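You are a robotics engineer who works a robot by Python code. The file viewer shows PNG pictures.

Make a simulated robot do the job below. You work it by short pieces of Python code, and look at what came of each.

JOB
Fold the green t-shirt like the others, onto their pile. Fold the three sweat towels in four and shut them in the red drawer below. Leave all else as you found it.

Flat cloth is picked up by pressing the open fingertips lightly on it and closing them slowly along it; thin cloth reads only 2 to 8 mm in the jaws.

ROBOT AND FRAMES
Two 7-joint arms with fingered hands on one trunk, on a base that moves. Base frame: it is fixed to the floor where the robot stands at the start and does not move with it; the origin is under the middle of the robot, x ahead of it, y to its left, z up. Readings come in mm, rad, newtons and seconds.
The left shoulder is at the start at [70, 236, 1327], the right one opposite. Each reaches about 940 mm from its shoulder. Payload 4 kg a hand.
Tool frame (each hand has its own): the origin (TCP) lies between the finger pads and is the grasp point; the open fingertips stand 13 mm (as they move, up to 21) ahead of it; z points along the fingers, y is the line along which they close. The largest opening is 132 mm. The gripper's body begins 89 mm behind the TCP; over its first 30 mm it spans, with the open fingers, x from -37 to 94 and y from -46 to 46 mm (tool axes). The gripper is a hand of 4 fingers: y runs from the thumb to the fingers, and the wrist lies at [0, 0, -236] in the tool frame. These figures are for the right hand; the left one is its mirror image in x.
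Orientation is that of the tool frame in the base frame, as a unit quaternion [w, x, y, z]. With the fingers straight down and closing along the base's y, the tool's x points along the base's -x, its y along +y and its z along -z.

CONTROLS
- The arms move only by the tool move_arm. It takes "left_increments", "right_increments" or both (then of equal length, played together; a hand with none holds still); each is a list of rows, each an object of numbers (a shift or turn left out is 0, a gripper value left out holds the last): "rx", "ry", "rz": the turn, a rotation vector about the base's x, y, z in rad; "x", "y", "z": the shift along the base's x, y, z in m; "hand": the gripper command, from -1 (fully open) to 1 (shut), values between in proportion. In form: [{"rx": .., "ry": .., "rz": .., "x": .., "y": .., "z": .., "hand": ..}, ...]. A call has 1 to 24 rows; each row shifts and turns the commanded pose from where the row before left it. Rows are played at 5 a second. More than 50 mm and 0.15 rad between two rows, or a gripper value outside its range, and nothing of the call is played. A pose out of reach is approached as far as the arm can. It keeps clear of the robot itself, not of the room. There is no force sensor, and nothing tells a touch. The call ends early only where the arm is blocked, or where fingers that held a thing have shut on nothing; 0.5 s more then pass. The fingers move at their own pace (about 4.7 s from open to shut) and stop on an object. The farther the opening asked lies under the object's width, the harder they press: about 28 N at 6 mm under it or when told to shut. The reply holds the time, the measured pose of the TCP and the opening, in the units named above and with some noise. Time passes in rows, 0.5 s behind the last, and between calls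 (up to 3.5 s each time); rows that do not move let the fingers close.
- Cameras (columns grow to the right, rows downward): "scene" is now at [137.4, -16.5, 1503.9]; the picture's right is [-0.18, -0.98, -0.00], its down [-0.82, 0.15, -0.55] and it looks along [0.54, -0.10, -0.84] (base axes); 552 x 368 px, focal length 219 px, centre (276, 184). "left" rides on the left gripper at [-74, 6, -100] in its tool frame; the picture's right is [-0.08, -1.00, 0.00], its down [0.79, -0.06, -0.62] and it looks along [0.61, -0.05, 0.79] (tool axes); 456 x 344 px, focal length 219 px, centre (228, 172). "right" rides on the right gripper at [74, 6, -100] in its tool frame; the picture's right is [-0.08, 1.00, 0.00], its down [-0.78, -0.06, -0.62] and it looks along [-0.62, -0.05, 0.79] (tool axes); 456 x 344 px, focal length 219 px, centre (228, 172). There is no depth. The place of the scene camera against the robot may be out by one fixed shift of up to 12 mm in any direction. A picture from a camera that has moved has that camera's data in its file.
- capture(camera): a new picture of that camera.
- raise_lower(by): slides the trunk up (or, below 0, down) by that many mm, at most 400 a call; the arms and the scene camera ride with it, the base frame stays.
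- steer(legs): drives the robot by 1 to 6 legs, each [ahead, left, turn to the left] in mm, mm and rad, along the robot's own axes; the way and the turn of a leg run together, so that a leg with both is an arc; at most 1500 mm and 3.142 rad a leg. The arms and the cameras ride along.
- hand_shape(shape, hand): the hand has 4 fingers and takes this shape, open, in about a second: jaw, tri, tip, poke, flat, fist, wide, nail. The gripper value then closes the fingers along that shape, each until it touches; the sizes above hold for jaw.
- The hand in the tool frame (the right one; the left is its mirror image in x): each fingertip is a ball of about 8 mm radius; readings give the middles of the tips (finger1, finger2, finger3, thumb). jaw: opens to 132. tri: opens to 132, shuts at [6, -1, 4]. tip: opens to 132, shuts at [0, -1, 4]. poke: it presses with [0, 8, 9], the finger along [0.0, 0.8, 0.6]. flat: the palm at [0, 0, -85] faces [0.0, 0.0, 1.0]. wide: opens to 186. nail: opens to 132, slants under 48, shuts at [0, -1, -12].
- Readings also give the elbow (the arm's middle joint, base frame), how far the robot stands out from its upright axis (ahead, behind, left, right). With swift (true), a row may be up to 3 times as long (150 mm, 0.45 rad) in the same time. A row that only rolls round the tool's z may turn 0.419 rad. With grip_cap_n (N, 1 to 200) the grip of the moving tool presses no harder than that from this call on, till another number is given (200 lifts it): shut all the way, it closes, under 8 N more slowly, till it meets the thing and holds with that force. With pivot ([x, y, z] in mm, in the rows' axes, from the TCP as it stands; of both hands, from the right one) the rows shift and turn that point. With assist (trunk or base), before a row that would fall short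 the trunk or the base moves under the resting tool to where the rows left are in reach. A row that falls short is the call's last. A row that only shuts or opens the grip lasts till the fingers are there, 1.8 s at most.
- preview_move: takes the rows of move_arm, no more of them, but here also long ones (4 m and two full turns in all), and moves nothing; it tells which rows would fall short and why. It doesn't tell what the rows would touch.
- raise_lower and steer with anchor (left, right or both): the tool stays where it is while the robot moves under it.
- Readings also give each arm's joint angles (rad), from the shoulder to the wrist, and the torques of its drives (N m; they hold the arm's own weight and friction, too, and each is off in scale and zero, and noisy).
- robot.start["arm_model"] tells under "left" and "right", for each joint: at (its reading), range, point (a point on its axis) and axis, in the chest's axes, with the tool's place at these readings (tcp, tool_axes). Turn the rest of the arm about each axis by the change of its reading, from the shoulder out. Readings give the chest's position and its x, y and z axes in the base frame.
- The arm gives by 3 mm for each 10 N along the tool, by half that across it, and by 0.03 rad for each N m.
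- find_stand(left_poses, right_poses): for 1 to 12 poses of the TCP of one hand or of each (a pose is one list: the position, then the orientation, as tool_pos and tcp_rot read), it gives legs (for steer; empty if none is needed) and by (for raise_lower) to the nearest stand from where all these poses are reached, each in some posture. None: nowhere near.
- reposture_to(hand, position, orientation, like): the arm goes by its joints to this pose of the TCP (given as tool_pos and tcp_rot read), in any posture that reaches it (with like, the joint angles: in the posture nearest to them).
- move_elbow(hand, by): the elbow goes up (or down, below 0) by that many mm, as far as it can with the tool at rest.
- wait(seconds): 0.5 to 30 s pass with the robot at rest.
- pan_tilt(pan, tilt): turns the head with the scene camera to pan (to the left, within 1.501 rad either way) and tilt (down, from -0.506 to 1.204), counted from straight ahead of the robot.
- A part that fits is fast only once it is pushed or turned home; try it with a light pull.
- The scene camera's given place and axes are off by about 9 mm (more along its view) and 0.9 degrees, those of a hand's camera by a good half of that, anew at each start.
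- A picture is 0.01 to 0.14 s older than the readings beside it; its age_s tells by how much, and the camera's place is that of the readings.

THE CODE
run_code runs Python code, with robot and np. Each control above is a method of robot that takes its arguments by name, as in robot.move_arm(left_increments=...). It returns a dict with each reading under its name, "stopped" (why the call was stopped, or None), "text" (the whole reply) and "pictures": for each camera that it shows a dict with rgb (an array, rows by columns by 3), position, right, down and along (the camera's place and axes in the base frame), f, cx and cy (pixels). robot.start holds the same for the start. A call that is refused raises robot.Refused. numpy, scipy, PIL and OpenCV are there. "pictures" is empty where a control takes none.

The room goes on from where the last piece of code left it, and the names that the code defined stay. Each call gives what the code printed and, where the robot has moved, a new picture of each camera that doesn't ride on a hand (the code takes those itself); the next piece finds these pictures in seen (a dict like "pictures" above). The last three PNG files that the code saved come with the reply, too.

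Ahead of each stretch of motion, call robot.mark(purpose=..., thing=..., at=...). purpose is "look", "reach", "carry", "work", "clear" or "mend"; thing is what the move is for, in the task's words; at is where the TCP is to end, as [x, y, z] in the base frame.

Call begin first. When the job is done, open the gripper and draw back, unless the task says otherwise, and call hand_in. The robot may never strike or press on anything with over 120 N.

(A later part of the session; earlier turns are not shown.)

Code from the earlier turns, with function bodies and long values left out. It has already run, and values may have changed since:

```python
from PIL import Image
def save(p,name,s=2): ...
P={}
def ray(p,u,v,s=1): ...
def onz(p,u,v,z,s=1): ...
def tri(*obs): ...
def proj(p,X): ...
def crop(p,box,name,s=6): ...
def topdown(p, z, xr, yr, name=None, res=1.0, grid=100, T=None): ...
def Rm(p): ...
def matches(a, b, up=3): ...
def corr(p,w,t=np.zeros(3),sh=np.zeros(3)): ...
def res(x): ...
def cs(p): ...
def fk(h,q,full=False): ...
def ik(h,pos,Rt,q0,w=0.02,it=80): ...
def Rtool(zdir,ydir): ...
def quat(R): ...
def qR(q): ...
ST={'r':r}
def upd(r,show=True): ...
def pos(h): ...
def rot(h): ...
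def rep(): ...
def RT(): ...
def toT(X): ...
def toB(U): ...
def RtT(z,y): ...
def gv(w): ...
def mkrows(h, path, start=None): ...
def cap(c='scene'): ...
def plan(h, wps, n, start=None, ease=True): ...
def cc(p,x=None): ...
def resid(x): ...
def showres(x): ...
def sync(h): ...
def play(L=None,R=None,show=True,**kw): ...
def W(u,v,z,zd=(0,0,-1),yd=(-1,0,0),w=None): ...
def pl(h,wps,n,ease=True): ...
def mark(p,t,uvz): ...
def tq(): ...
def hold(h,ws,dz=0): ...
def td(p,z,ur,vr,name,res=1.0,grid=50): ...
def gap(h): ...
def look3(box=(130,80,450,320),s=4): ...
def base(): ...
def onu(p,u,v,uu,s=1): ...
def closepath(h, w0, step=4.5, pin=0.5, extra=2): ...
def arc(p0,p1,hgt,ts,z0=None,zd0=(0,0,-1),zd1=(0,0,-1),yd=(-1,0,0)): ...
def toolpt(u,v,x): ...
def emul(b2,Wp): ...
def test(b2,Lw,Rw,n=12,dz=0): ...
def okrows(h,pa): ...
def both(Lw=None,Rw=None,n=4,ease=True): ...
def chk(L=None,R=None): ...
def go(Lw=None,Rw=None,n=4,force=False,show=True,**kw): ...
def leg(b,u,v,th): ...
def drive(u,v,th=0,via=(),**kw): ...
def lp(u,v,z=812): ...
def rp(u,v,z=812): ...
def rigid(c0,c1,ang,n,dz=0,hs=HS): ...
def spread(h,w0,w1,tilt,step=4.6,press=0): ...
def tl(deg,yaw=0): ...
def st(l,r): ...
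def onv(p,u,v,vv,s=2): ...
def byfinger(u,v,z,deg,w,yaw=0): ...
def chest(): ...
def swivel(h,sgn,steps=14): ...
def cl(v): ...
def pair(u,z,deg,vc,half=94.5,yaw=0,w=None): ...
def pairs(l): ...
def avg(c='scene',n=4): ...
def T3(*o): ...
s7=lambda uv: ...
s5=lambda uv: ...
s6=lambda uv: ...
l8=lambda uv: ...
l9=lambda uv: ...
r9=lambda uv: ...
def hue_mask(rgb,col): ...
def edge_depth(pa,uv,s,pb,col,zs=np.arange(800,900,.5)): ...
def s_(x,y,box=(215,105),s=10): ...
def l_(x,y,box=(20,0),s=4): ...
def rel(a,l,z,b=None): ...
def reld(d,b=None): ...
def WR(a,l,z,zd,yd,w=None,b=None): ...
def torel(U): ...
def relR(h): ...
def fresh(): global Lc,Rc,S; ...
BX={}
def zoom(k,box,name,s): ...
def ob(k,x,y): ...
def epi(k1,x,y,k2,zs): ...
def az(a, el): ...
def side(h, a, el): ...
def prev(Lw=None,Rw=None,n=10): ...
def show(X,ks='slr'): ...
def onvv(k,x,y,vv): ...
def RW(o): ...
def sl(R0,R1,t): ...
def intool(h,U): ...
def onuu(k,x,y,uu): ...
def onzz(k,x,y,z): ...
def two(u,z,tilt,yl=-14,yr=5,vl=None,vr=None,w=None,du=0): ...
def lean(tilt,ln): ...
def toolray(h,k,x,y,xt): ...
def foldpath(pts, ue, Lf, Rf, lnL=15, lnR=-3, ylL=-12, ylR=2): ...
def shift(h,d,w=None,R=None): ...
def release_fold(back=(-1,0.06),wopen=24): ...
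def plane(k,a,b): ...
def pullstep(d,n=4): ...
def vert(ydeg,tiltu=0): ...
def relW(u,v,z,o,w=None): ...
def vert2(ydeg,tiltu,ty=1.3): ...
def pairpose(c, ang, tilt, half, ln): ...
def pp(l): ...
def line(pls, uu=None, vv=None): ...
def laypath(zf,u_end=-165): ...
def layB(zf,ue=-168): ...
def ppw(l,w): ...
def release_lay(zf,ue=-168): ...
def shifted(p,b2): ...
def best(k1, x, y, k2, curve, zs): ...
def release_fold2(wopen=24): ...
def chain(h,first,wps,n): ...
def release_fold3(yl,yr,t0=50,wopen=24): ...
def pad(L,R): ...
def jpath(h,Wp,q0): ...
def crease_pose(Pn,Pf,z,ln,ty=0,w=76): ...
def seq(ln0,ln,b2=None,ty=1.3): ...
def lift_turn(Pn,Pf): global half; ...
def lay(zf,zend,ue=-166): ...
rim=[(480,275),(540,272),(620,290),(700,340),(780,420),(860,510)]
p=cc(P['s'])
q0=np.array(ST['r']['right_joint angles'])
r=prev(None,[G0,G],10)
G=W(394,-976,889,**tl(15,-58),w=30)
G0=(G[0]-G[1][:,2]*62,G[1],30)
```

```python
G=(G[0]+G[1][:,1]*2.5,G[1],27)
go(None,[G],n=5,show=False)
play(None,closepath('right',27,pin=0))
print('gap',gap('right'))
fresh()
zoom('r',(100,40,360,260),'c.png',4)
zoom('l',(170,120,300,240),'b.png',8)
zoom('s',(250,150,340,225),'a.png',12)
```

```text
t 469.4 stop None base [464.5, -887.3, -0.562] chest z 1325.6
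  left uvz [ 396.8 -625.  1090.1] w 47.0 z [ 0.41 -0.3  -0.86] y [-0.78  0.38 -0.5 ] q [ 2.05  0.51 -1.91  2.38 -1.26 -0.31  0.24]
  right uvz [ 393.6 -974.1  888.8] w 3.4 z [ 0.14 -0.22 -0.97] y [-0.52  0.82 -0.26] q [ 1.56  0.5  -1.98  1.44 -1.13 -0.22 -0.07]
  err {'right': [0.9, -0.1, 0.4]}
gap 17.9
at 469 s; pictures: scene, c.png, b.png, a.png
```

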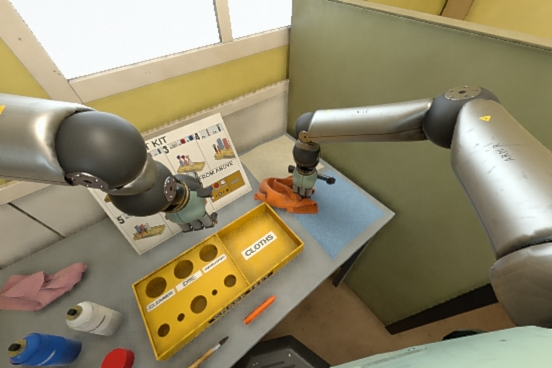

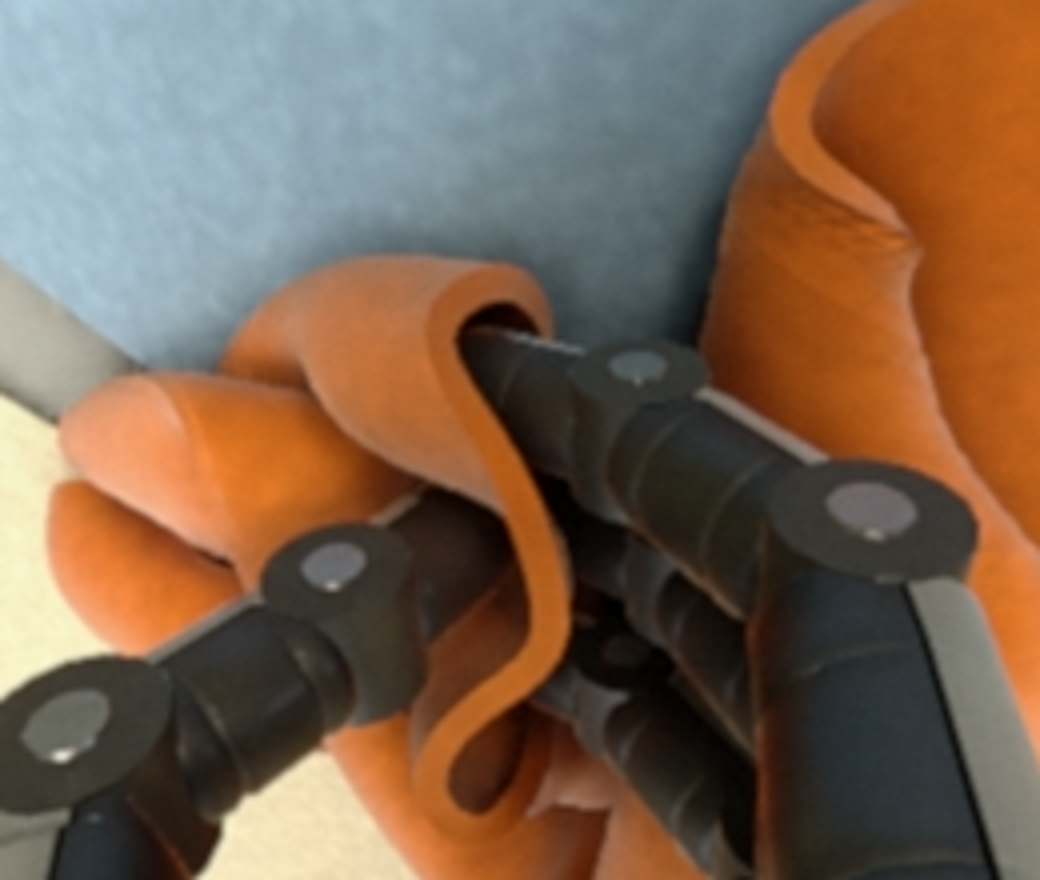

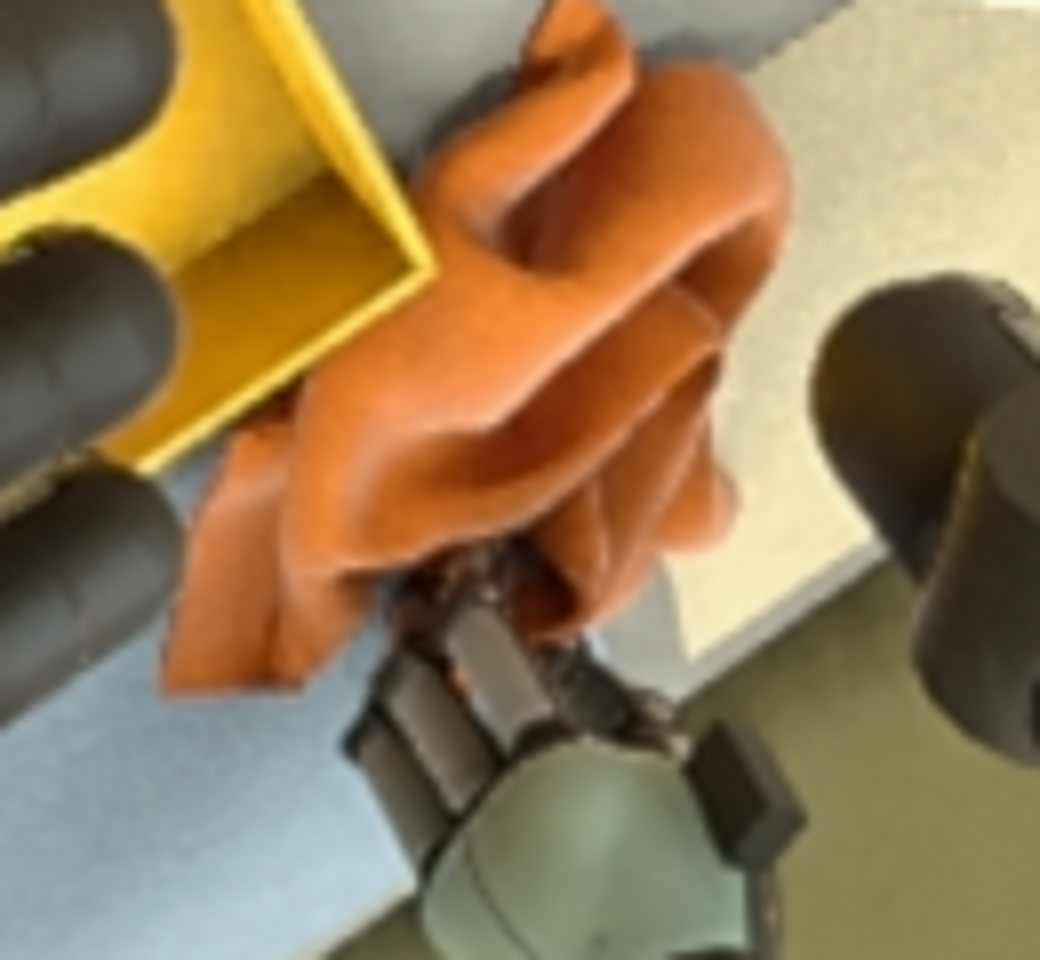

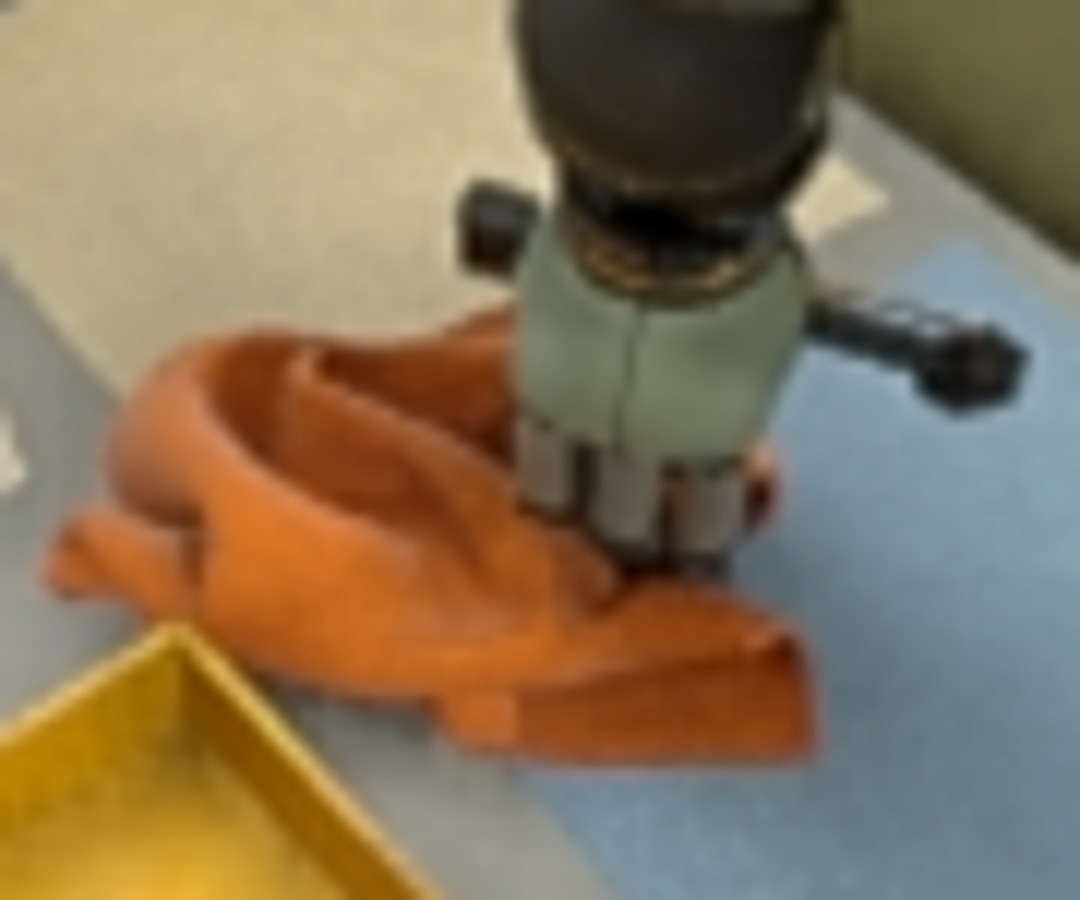

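```python
mark('carry','orange sweat towel',(420,-930,1290))
U1=W(402,-966,940,**tl(15,-56)); U2=W(420,-940,1080,**tl(18,-46)); U3=W(420,-925,1290,**tl(28,-30))
q=jpath('right',U3,np.array(ST['r']['right_joint angles']))
go(None,[U1,U2],n=9)
print('gap',gap('right'),'elbow',toT(ST['r']['right_elbow']))
fresh()
zoom('l',(100,80,340,300),'b.png',4)
zoom('s',(210,100,410,280),'a.png',5)
```

```text
q [ 2.46  0.47 -2.12  1.7  -1.21  0.3  -0.32] 0.0 0.0
  tcp [ 392. -972.  892.] z [ 0.14 -0.22 -0.97] elbow [  112. -1007.  1310.] wrist [ 359. -920. 1120.]
  tcp [ 421. -969.  962.] z [ 0.2  -0.21 -0.96] elbow [  113. -1006.  1357.] wrist [ 373. -920. 1188.]
  tcp [ 439. -963. 1032.] z [ 0.26 -0.2  -0.95] elbow [  107. -1001.  1404.] wrist [ 379. -915. 1256.]
  tcp [ 448. -956. 1101.] z [ 0.3  -0.2  -0.93] elbow [  95. -993. 1449.] wrist [ 376. -908. 1322.]
  tcp [ 447. -947. 1168.] z [ 0.34 -0.21 -0.92] elbow [  77. -983. 1492.] wrist [ 366. -898. 1385.]
  tcp [ 437. -936. 1231.] z [ 0.38 -0.22 -0.9 ] elbow [  53. -969. 1531.] wrist [ 348. -885. 1444.]
  tcp [ 420. -925. 1290.] z [ 0.41 -0.23 -0.88] elbow [  24. -954. 1566.] wrist [ 324. -870. 1499.]
t 471.7 stop None base [464.5, -887.3, -0.562] chest z 1325.6
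  left uvz [ 396.8 -624.6 1090.1] w 47.0 z [ 0.41 -0.3  -0.86] y [-0.78  0.38 -0.5 ] q [ 2.05  0.51 -1.91  2.38 -1.26 -0.31  0.24]
  right uvz [ 421.1 -939.3 1080.9] w 0.0 z [ 0.21 -0.22 -0.95] y [-0.66  0.69 -0.3 ] q [ 2.    0.45 -2.06  1.62 -1.24  0.06 -0.08]
  err {'right': [1.1, 0.7, 0.9]}
gap 18.4 elbow [ 102.818 -985.677 1448.1  ]
at 472 s; pictures: scene, b.png, a.png
```

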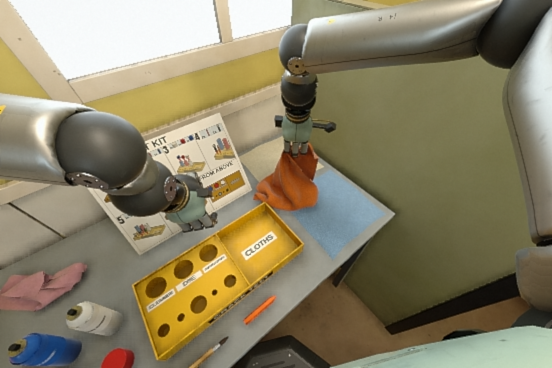

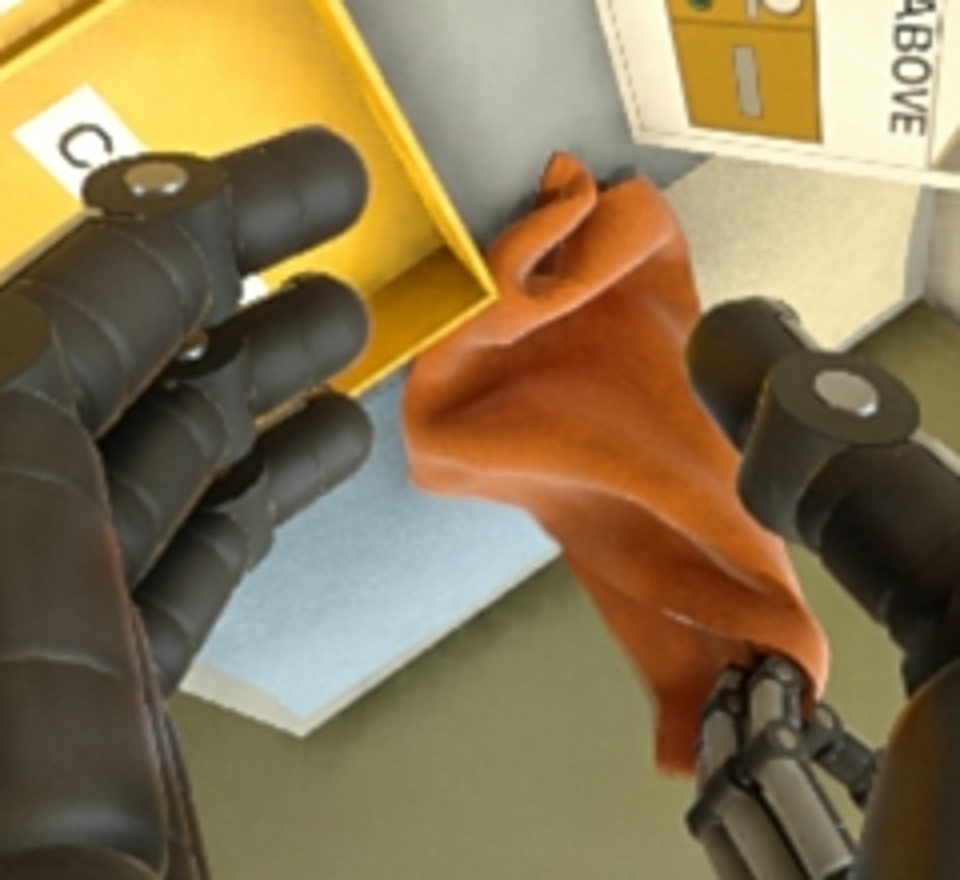

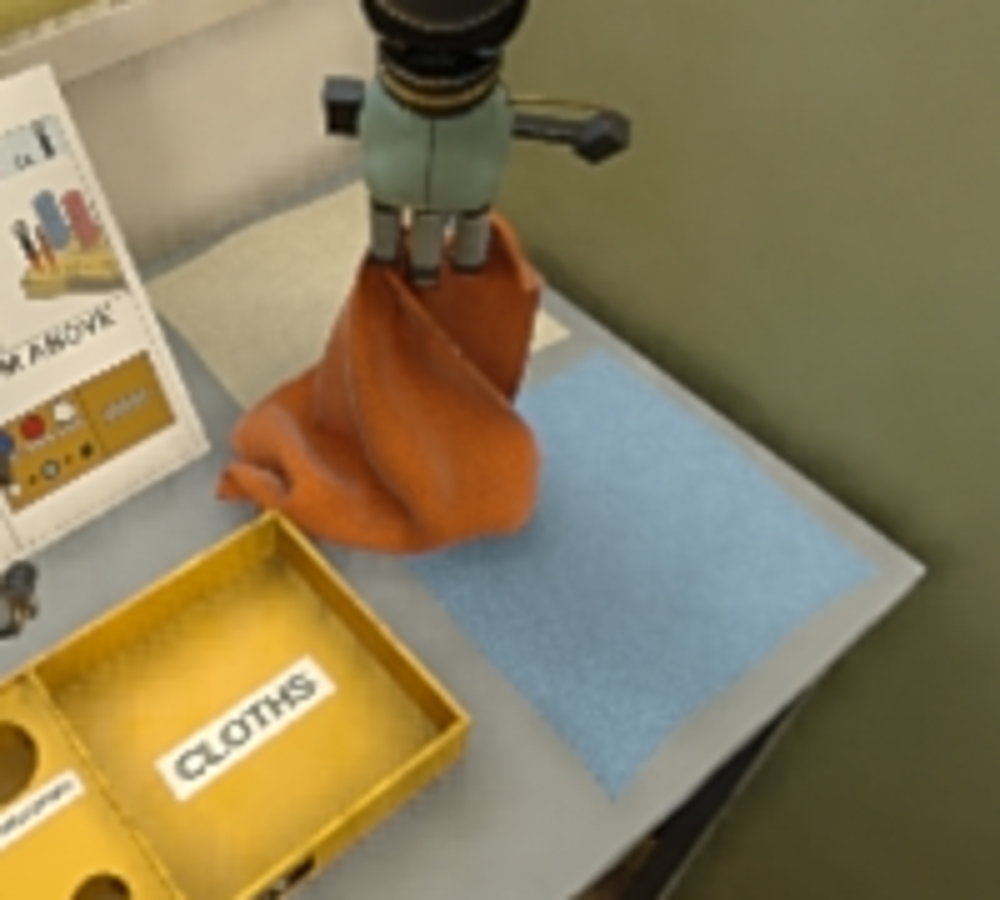

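```python
U3=W(440,-915,1200,**tl(22,-38)); U4=W(430,-915,1320,**tl(25,-30))
go(None,[U3,U4],n=10)
print('gap',gap('right'),'elbow',toT(ST['r']['right_elbow']))
fresh()
zoom('l',(60,40,400,344),'b.png',3)
zoom('s',(210,20,410,280),'a.png',4)
zoom('r',(0,0,456,344),'c.png',2)
```

```text
t 477.2 stop None base [464.5, -887.3, -0.562] chest z 1326.2
  left uvz [ 396.7 -624.7 1090.2] w 47.0 z [ 0.41 -0.3  -0.86] y [-0.78  0.38 -0.5 ] q [ 2.05  0.51 -1.91  2.38 -1.25 -0.32  0.24]
  right uvz [ 429.9 -914.6 1320.4] w 0.0 z [ 0.36 -0.21 -0.91] y [-0.78  0.46 -0.42] q [ 2.46  0.39 -2.07  1.55 -1.3   0.41 -0.4 ]
  err {'right': [-0.1, 0.4, 0.4]}
gap 18.4 elbow [  38.728 -933.354 1574.   ]
at 478 s; pictures: scene, b.png, a.png, c.png
```

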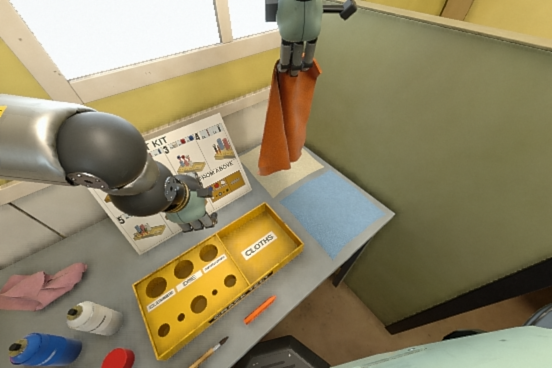

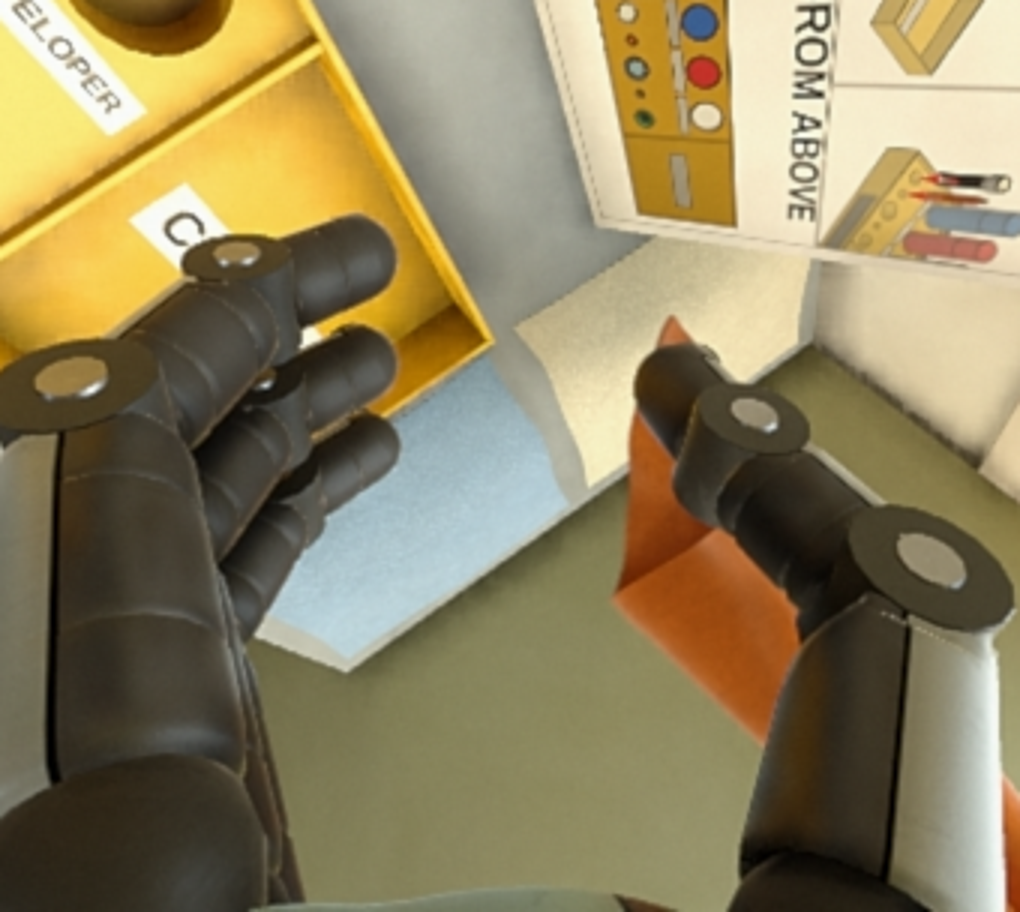

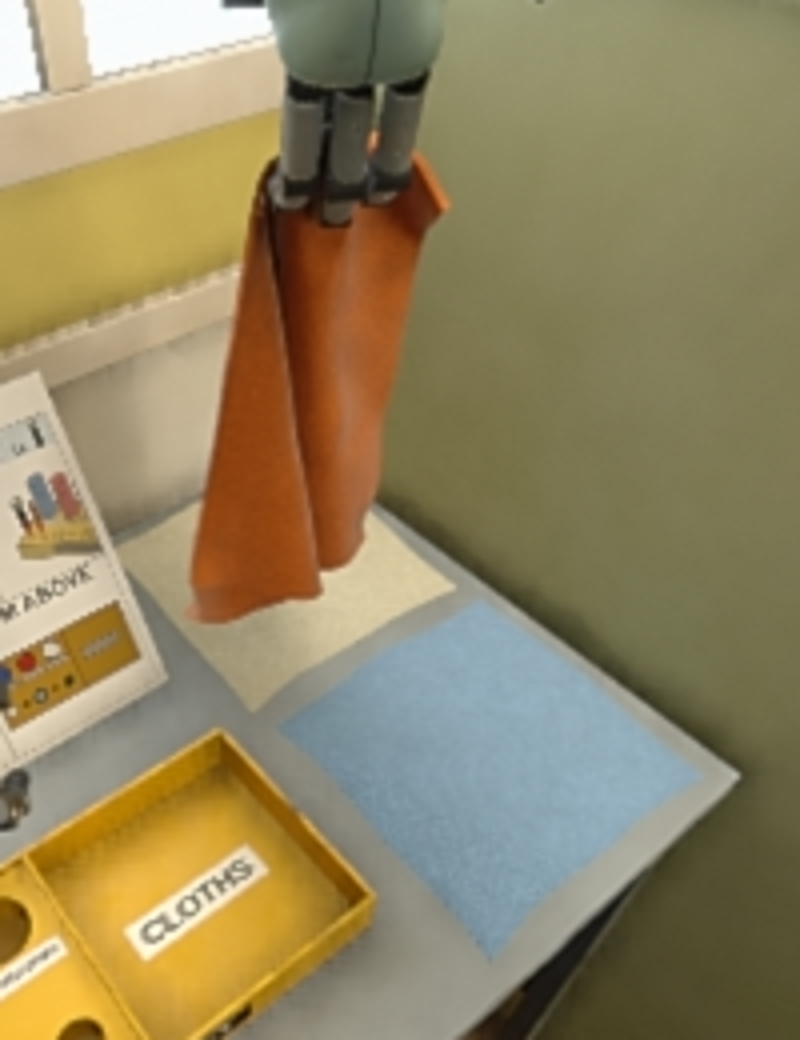

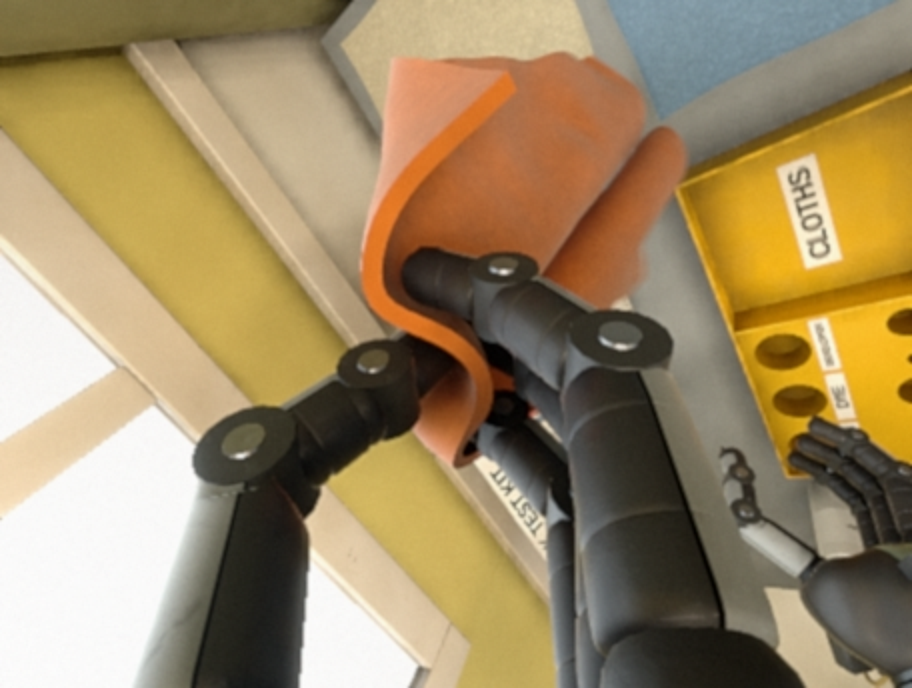

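```python
print('C2',T3(ob('s',322,595),ob('l',615,598)))
print('C3',T3(ob('s',188,615),ob('l',672,315)))
print('C1',T3(ob('s',447,208),ob('r',510,80)))
epi('r',392,60,'s',[950,1000,1050,1100,1200,1300])
a=Image.fromarray(P['s_grey']['rgb']).crop((230,130,410,270)).resize((720,560),Image.BICUBIC); b=Image.fromarray(P['s']['rgb']).crop((230,130,410,270)).resize((720,560),Image.BICUBIC)
im=Image.new('RGB',(1440,560)); im.paste(a,(0,0)); im.paste(b,(720,0)); im.save('a.png')
print(P['s_grey']['position'],P['s']['position'])
P['s_grey2']=P['s']
```

```text
C2 (array([ 394., -895., 1045.]), [1.9, 1.9])
C3 (array([ 525., -854.,  939.]), [0.8, 0.8])
C1 (array([ 385., -965., 1309.]), [1.4, 1.4])
   [  611. -1065.   950.] s [307. 467.]
   [  583. -1054.  1000.] s [319. 444.]
   [  554. -1042.  1050.] s [332. 418.]
   [  525. -1030.  1100.] s [347. 388.]
   [  467. -1007.  1200.] s [385. 312.]
   [ 410. -984. 1300.] s [440. 201.]
[ 582.9 -983.9 1515.1] [ 581.9 -980.8 1515.9]
at 478 s; pictures: a.png
```

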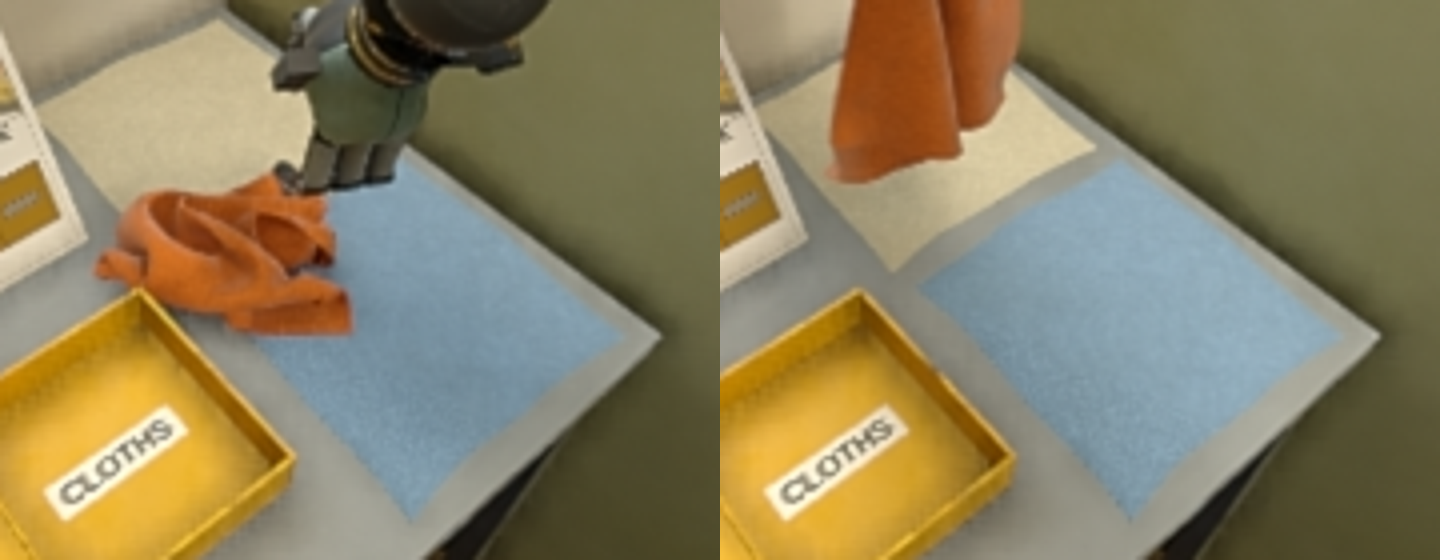

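```python
crop(P['s'],(0,230,240,368),'a.png',5); BX['s']=((0,230),5)
p=cc(P['s'])
for nm,(x,y) in dict(white_base=(113,322),blue_base=(72,352),red=(118,360)).items(): print(nm,toT(onz(p,x,y,860)).round(0))
```

```text
white_base [ 386. -303.  860.]
blue_base [ 380. -211.  860.]
red [ 296. -294.  860.]
at 478 s; pictures: a.png
```

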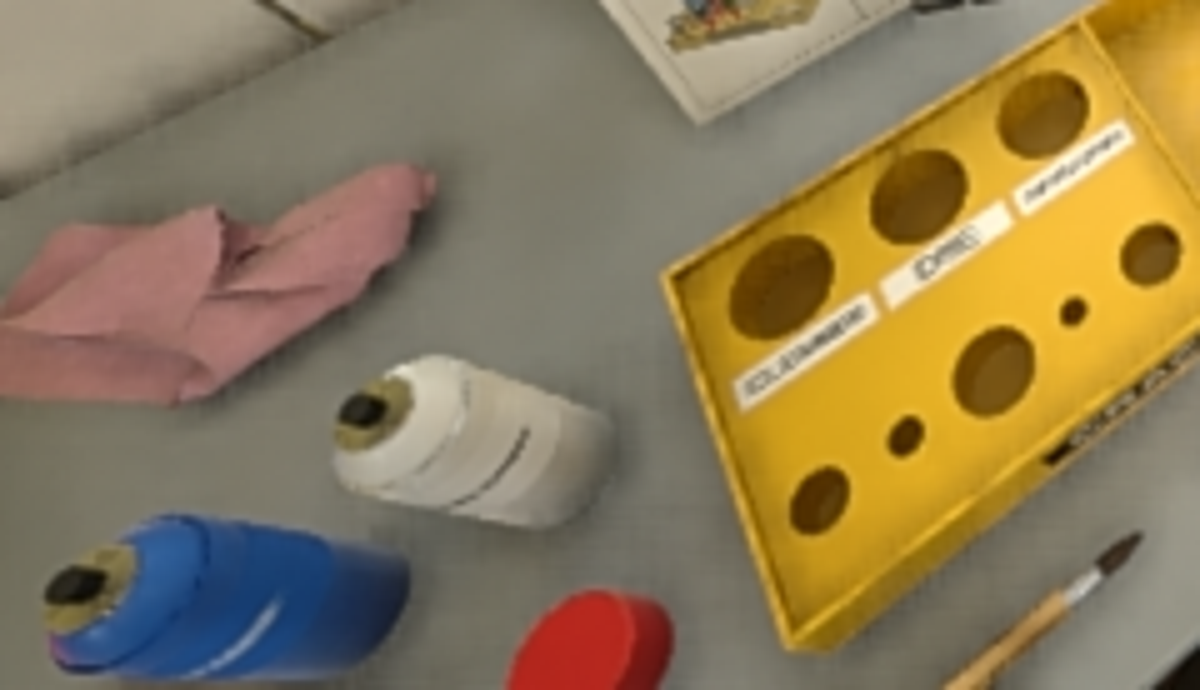

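```python
mark('carry','orange sweat towel',(435,747,1320))
drive(-200,900,0,via=[(-600,-110,-0.3),(-540,780,0)])
r=robot.pan_tilt(pan=0,tilt=0.9); upd(r,False)
print('gap',gap('right'))
fresh()
zoom('l',(60,40,456,344),'b.png',3)
zoom('s',(180,0,420,260),'a.png',4)
zoom('r',(0,0,456,344),'c.png',2)
```

```text
t 488.4 stop None base [496.4, 524.6, -0.103] chest z 1326.1
  left uvz [ 280.5 1001.4 1089.4] w 47.0 z [ 0.5  -0.09 -0.86] y [-0.87 -0.01 -0.5 ] q [ 2.04  0.51 -1.91  2.38 -1.25 -0.32  0.24]
  right uvz [ 438.3  756.4 1318.9] w 0.0 z [ 0.42 -0.03 -0.91] y [-0.91  0.06 -0.42] q [ 2.46  0.4  -2.07  1.56 -1.3   0.4  -0.4 ]
  base uv [-200.302  906.994    0.008]
gap 18.4
at 490 s; pictures: scene, b.png, a.png, c.png
```

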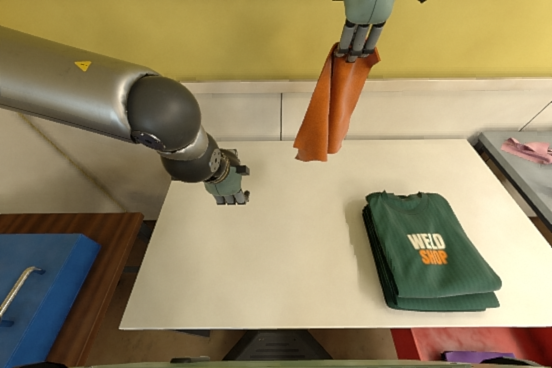

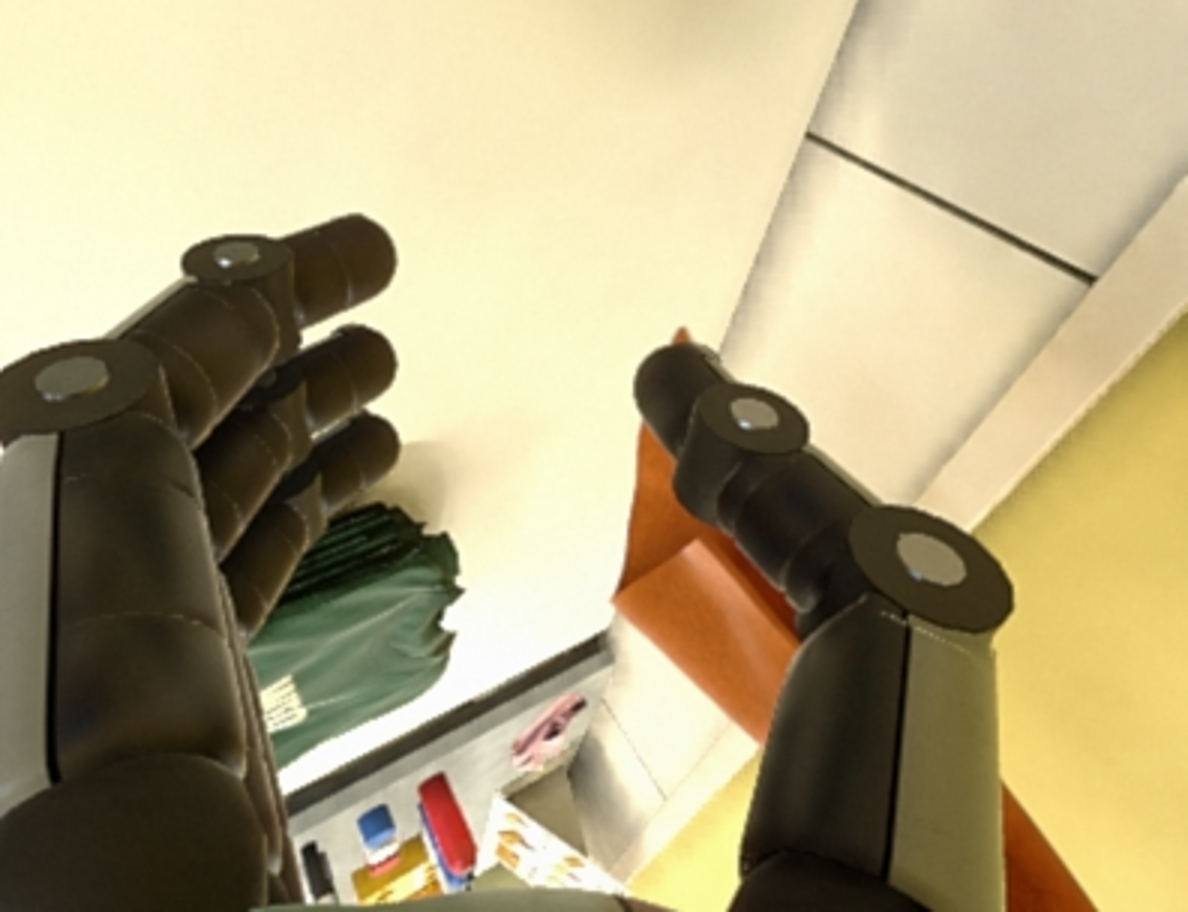

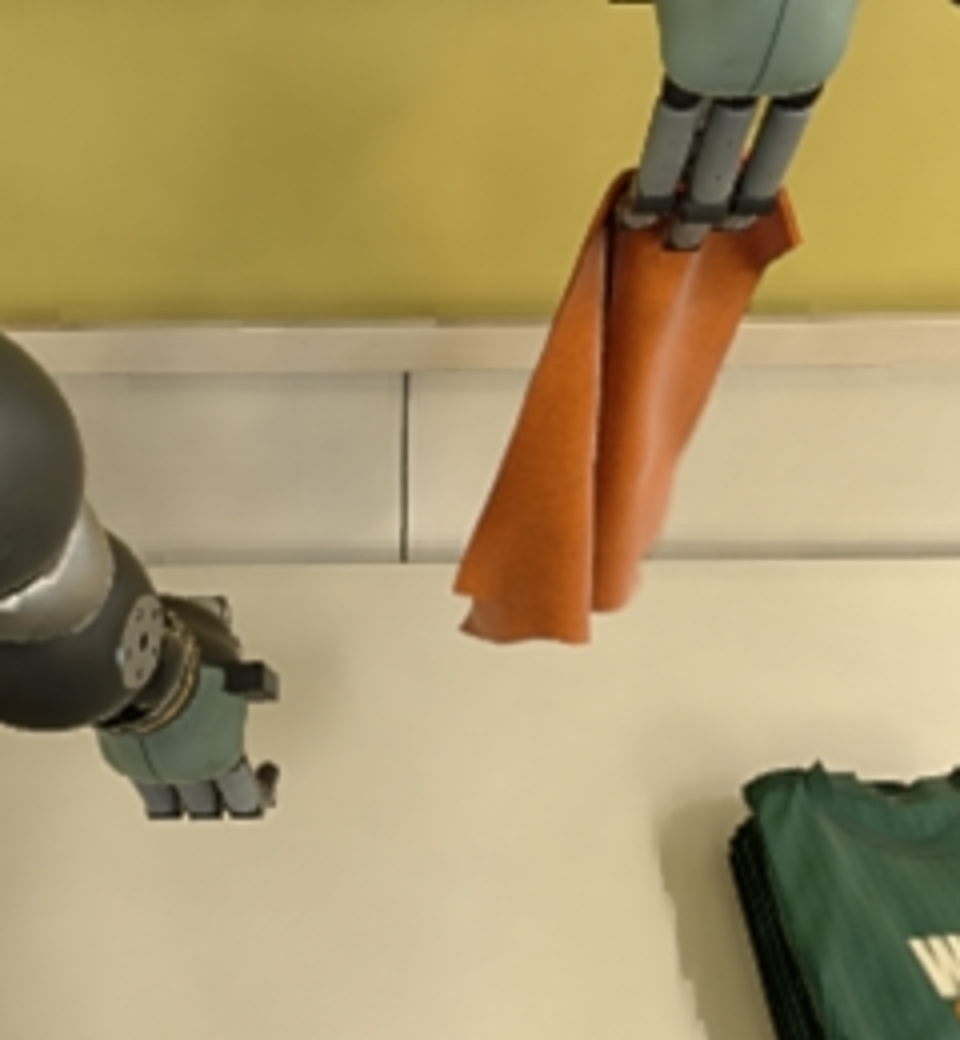

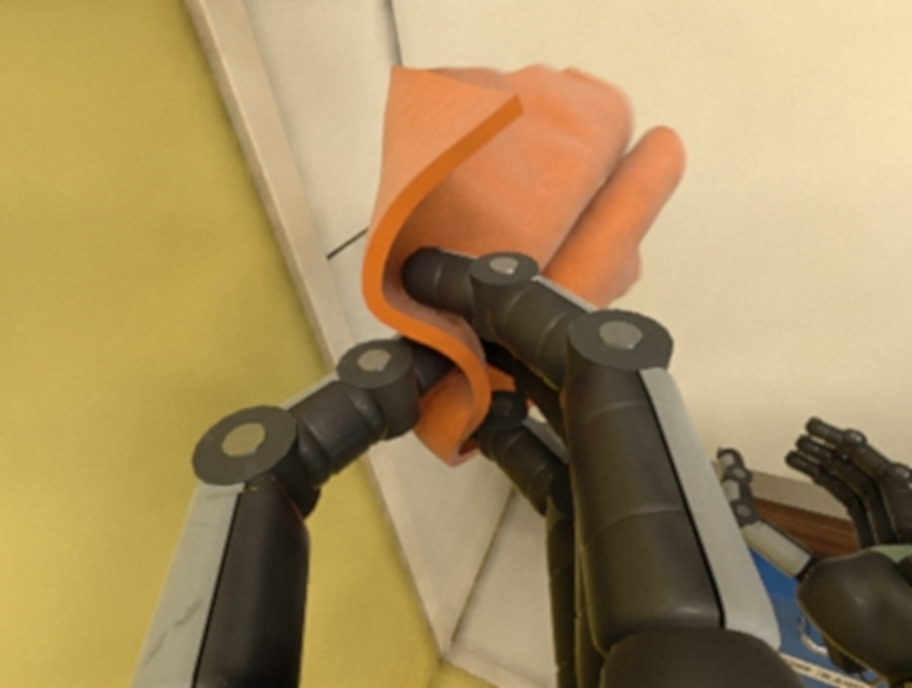

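```python
C2,e=T3(ob('s',455,592),ob('l',700,540)); print('C2',C2,e,intool('right',C2))
F,e=T3(ob('s',588,640),ob('l',615,602)); print('fold',F,e,intool('right',F)); show(toB(F))
C3,e=T3(ob('s',462,630),ob('l',683,328)); print('C3',C3,e,intool('right',C3))
show(toB(C2))
print(best('l',800,640,'s',[(455,592),(540,380),(620,175)],(150,500)))
print(best('l',760,742,'s',[(588,640),(595,450),(610,230)],(150,500)))
zoom('s',(280,100,360,175),'a.png',13)
zoom('l',(240,140,350,300),'b.png',7)
```

```text
C2 [ 400.  857. 1080.] [5.1, 5.1] [-99. 141. 199.]
fold [ 394.  761. 1048.] [2.2, 2.2] [ -2. 154. 228.]
   s [587. 637.]   l [612. 601.]   r [673. 135.]
C3 [509. 839. 939.] [1.3, 1.3] [-87. 101. 373.]
   s [457. 600.]   l [712. 542.]   r [641. 280.]
(array([ 408.,  848., 1128.]), np.float64(2.0))
(array([ 408.,  773., 1142.]), np.float64(1.9))
at 490 s; pictures: a.png, b.png
```

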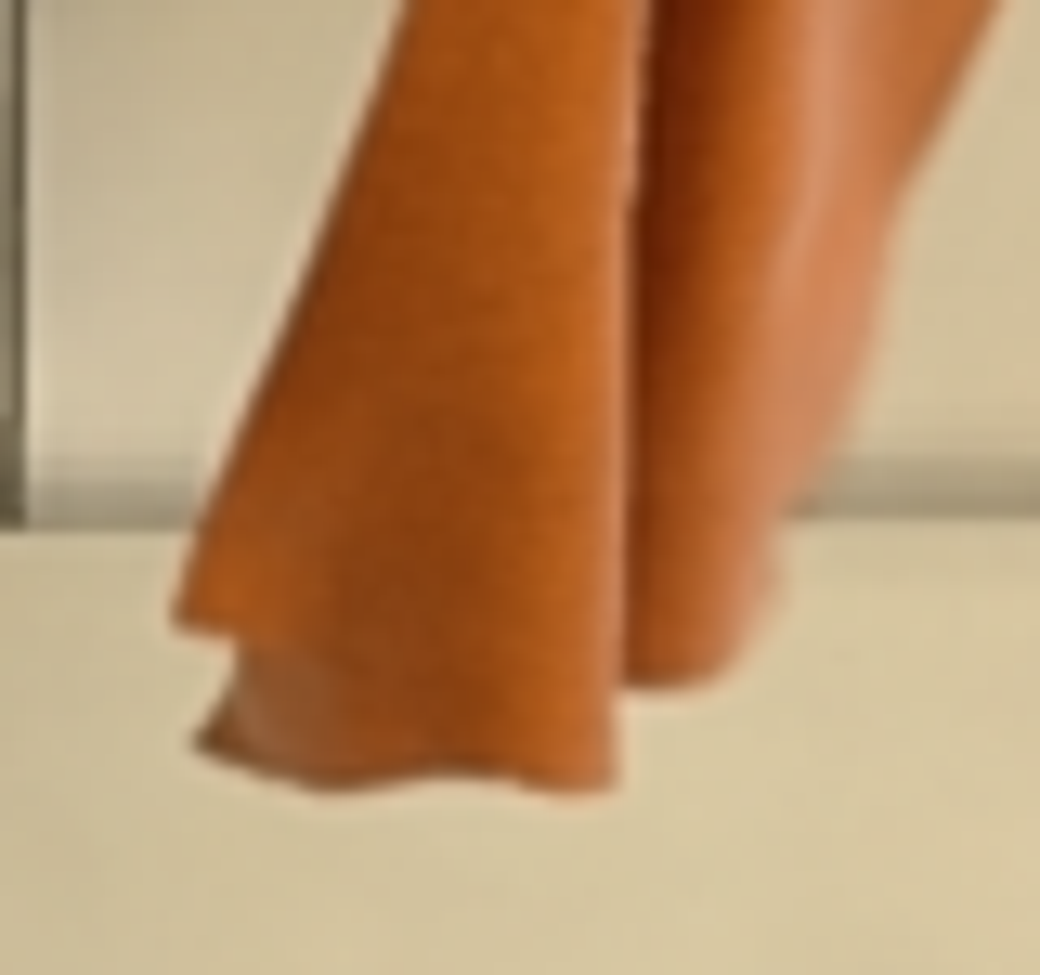

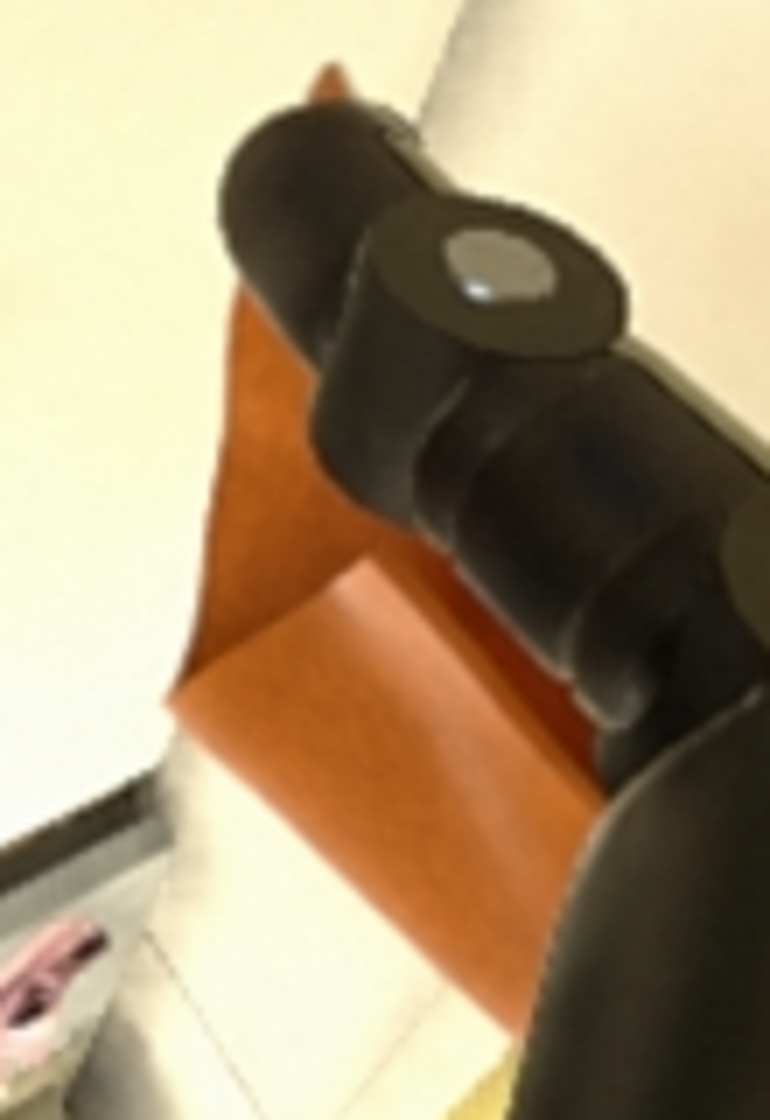

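```python
print([j['range'] for j in robot.start['arm_model']['right']['joints']] if 'joints' in robot.start['arm_model']['right'] else robot.start['arm_model']['right'])
fresh()
zoom('r',(180,15,350,160),'c.png',7)
zoom('s',(300,30,400,175),'a.png',7)
for x,y in ((115,130),(450,145),(640,125),(750,135),(940,270)):
    print(x,y); epi('r',x,y,'s',[1000,1030,1060,1090,1200,1290])
```

```text
{'at': [1.48632, 0.82153, -1.87012, 1.78617, -1.22365, -0.13317, 0.95557], 'range': [[-1.15192, 2.96706], [-0.40143, 2.56563], [-2.56563, 2.56563], [0.03491, 2.51327], [-1.46608, 1.46608], [-2.00713, 2.00713], [-3.00197, 3.00197]], 'point': [[65.9, -161.1, 0.6], [65.9, -234.3, 0.7], [136.6, -310.6, -5.0], [322.8, -468.3, -29.4], [491.8, -264.5, -126.3], [483.9, -258.2, -204.1], [484.2, -258.1, -259.1]], 'axis': [[0.0, -1.0, 0.0009], [-0.0813, -0.0009, -0.9967], [0.6788, -0.7323, -0.0547], [0.2929, 0.2017, 0.9346], [0.807, -0.5763, -0.1286], [0.5818, 0.8133, 0.0062], [0.0071, 0.0026, -1.0]], 'slides': [False, False, False, False, False, False, False], 'tcp': [485.5, -257.6, -440.5], 'tool_axes': [[-1.0, 0.0057, -0.007], [0.0056, 1.0, 0.0026], [0.0071, 0.0026, -1.0]]}
115 130
   [ 637.  706. 1000.] s [210. 636.]
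   [ 619.  704. 1030.] s [231. 610.]
   [ 600.  702. 1060.] s [253. 581.]
   [ 581.  700. 1090.] s [278. 550.]
   [ 513.  693. 1200.] s [393. 402.]
   [ 456.  687. 1290.] s [533. 223.]
450 145
   [ 545.  717. 1000.] s [216. 751.]
   [ 533.  714. 1030.] s [238. 719.]
   [ 521.  711. 1060.] s [262. 684.]
   [ 509.  708. 1090.] s [287. 646.]
   [ 466.  698. 1200.] s [406. 470.]
   [ 430.  690. 1290.] s [547. 262.]
640 125
   [ 498.  717. 1000.] s [232. 816.]
   [ 490.  714. 1030.] s [253. 780.]
   [ 481.  711. 1060.] s [277. 742.]
   [ 473.  708. 1090.] s [303. 700.]
   [ 442.  698. 1200.] s [421. 507.]
   [ 417.  690. 1290.] s [559. 283.]
750 135
   [ 473.  721. 1000.] s [231. 853.]
   [ 467.  718. 1030.] s [254. 815.]
   [ 460.  715. 1060.] s [278. 774.]
   [ 454.  711. 1090.] s [304. 730.]
   [ 430.  700. 1200.] s [424. 528.]
   [ 410.  691. 1290.] s [562. 295.]
940 270
   [ 430.  750. 1000.] s [181. 920.]
   [ 427.  745. 1030.] s [207. 878.]
   [ 423.  740. 1060.] s [234. 833.]
   [ 420.  734. 1090.] s [263. 785.]
   [ 408.  715. 1200.] s [395. 565.]
   [ 398.  699. 1290.] s [546. 315.]
at 494 s; pictures: c.png, a.png
```

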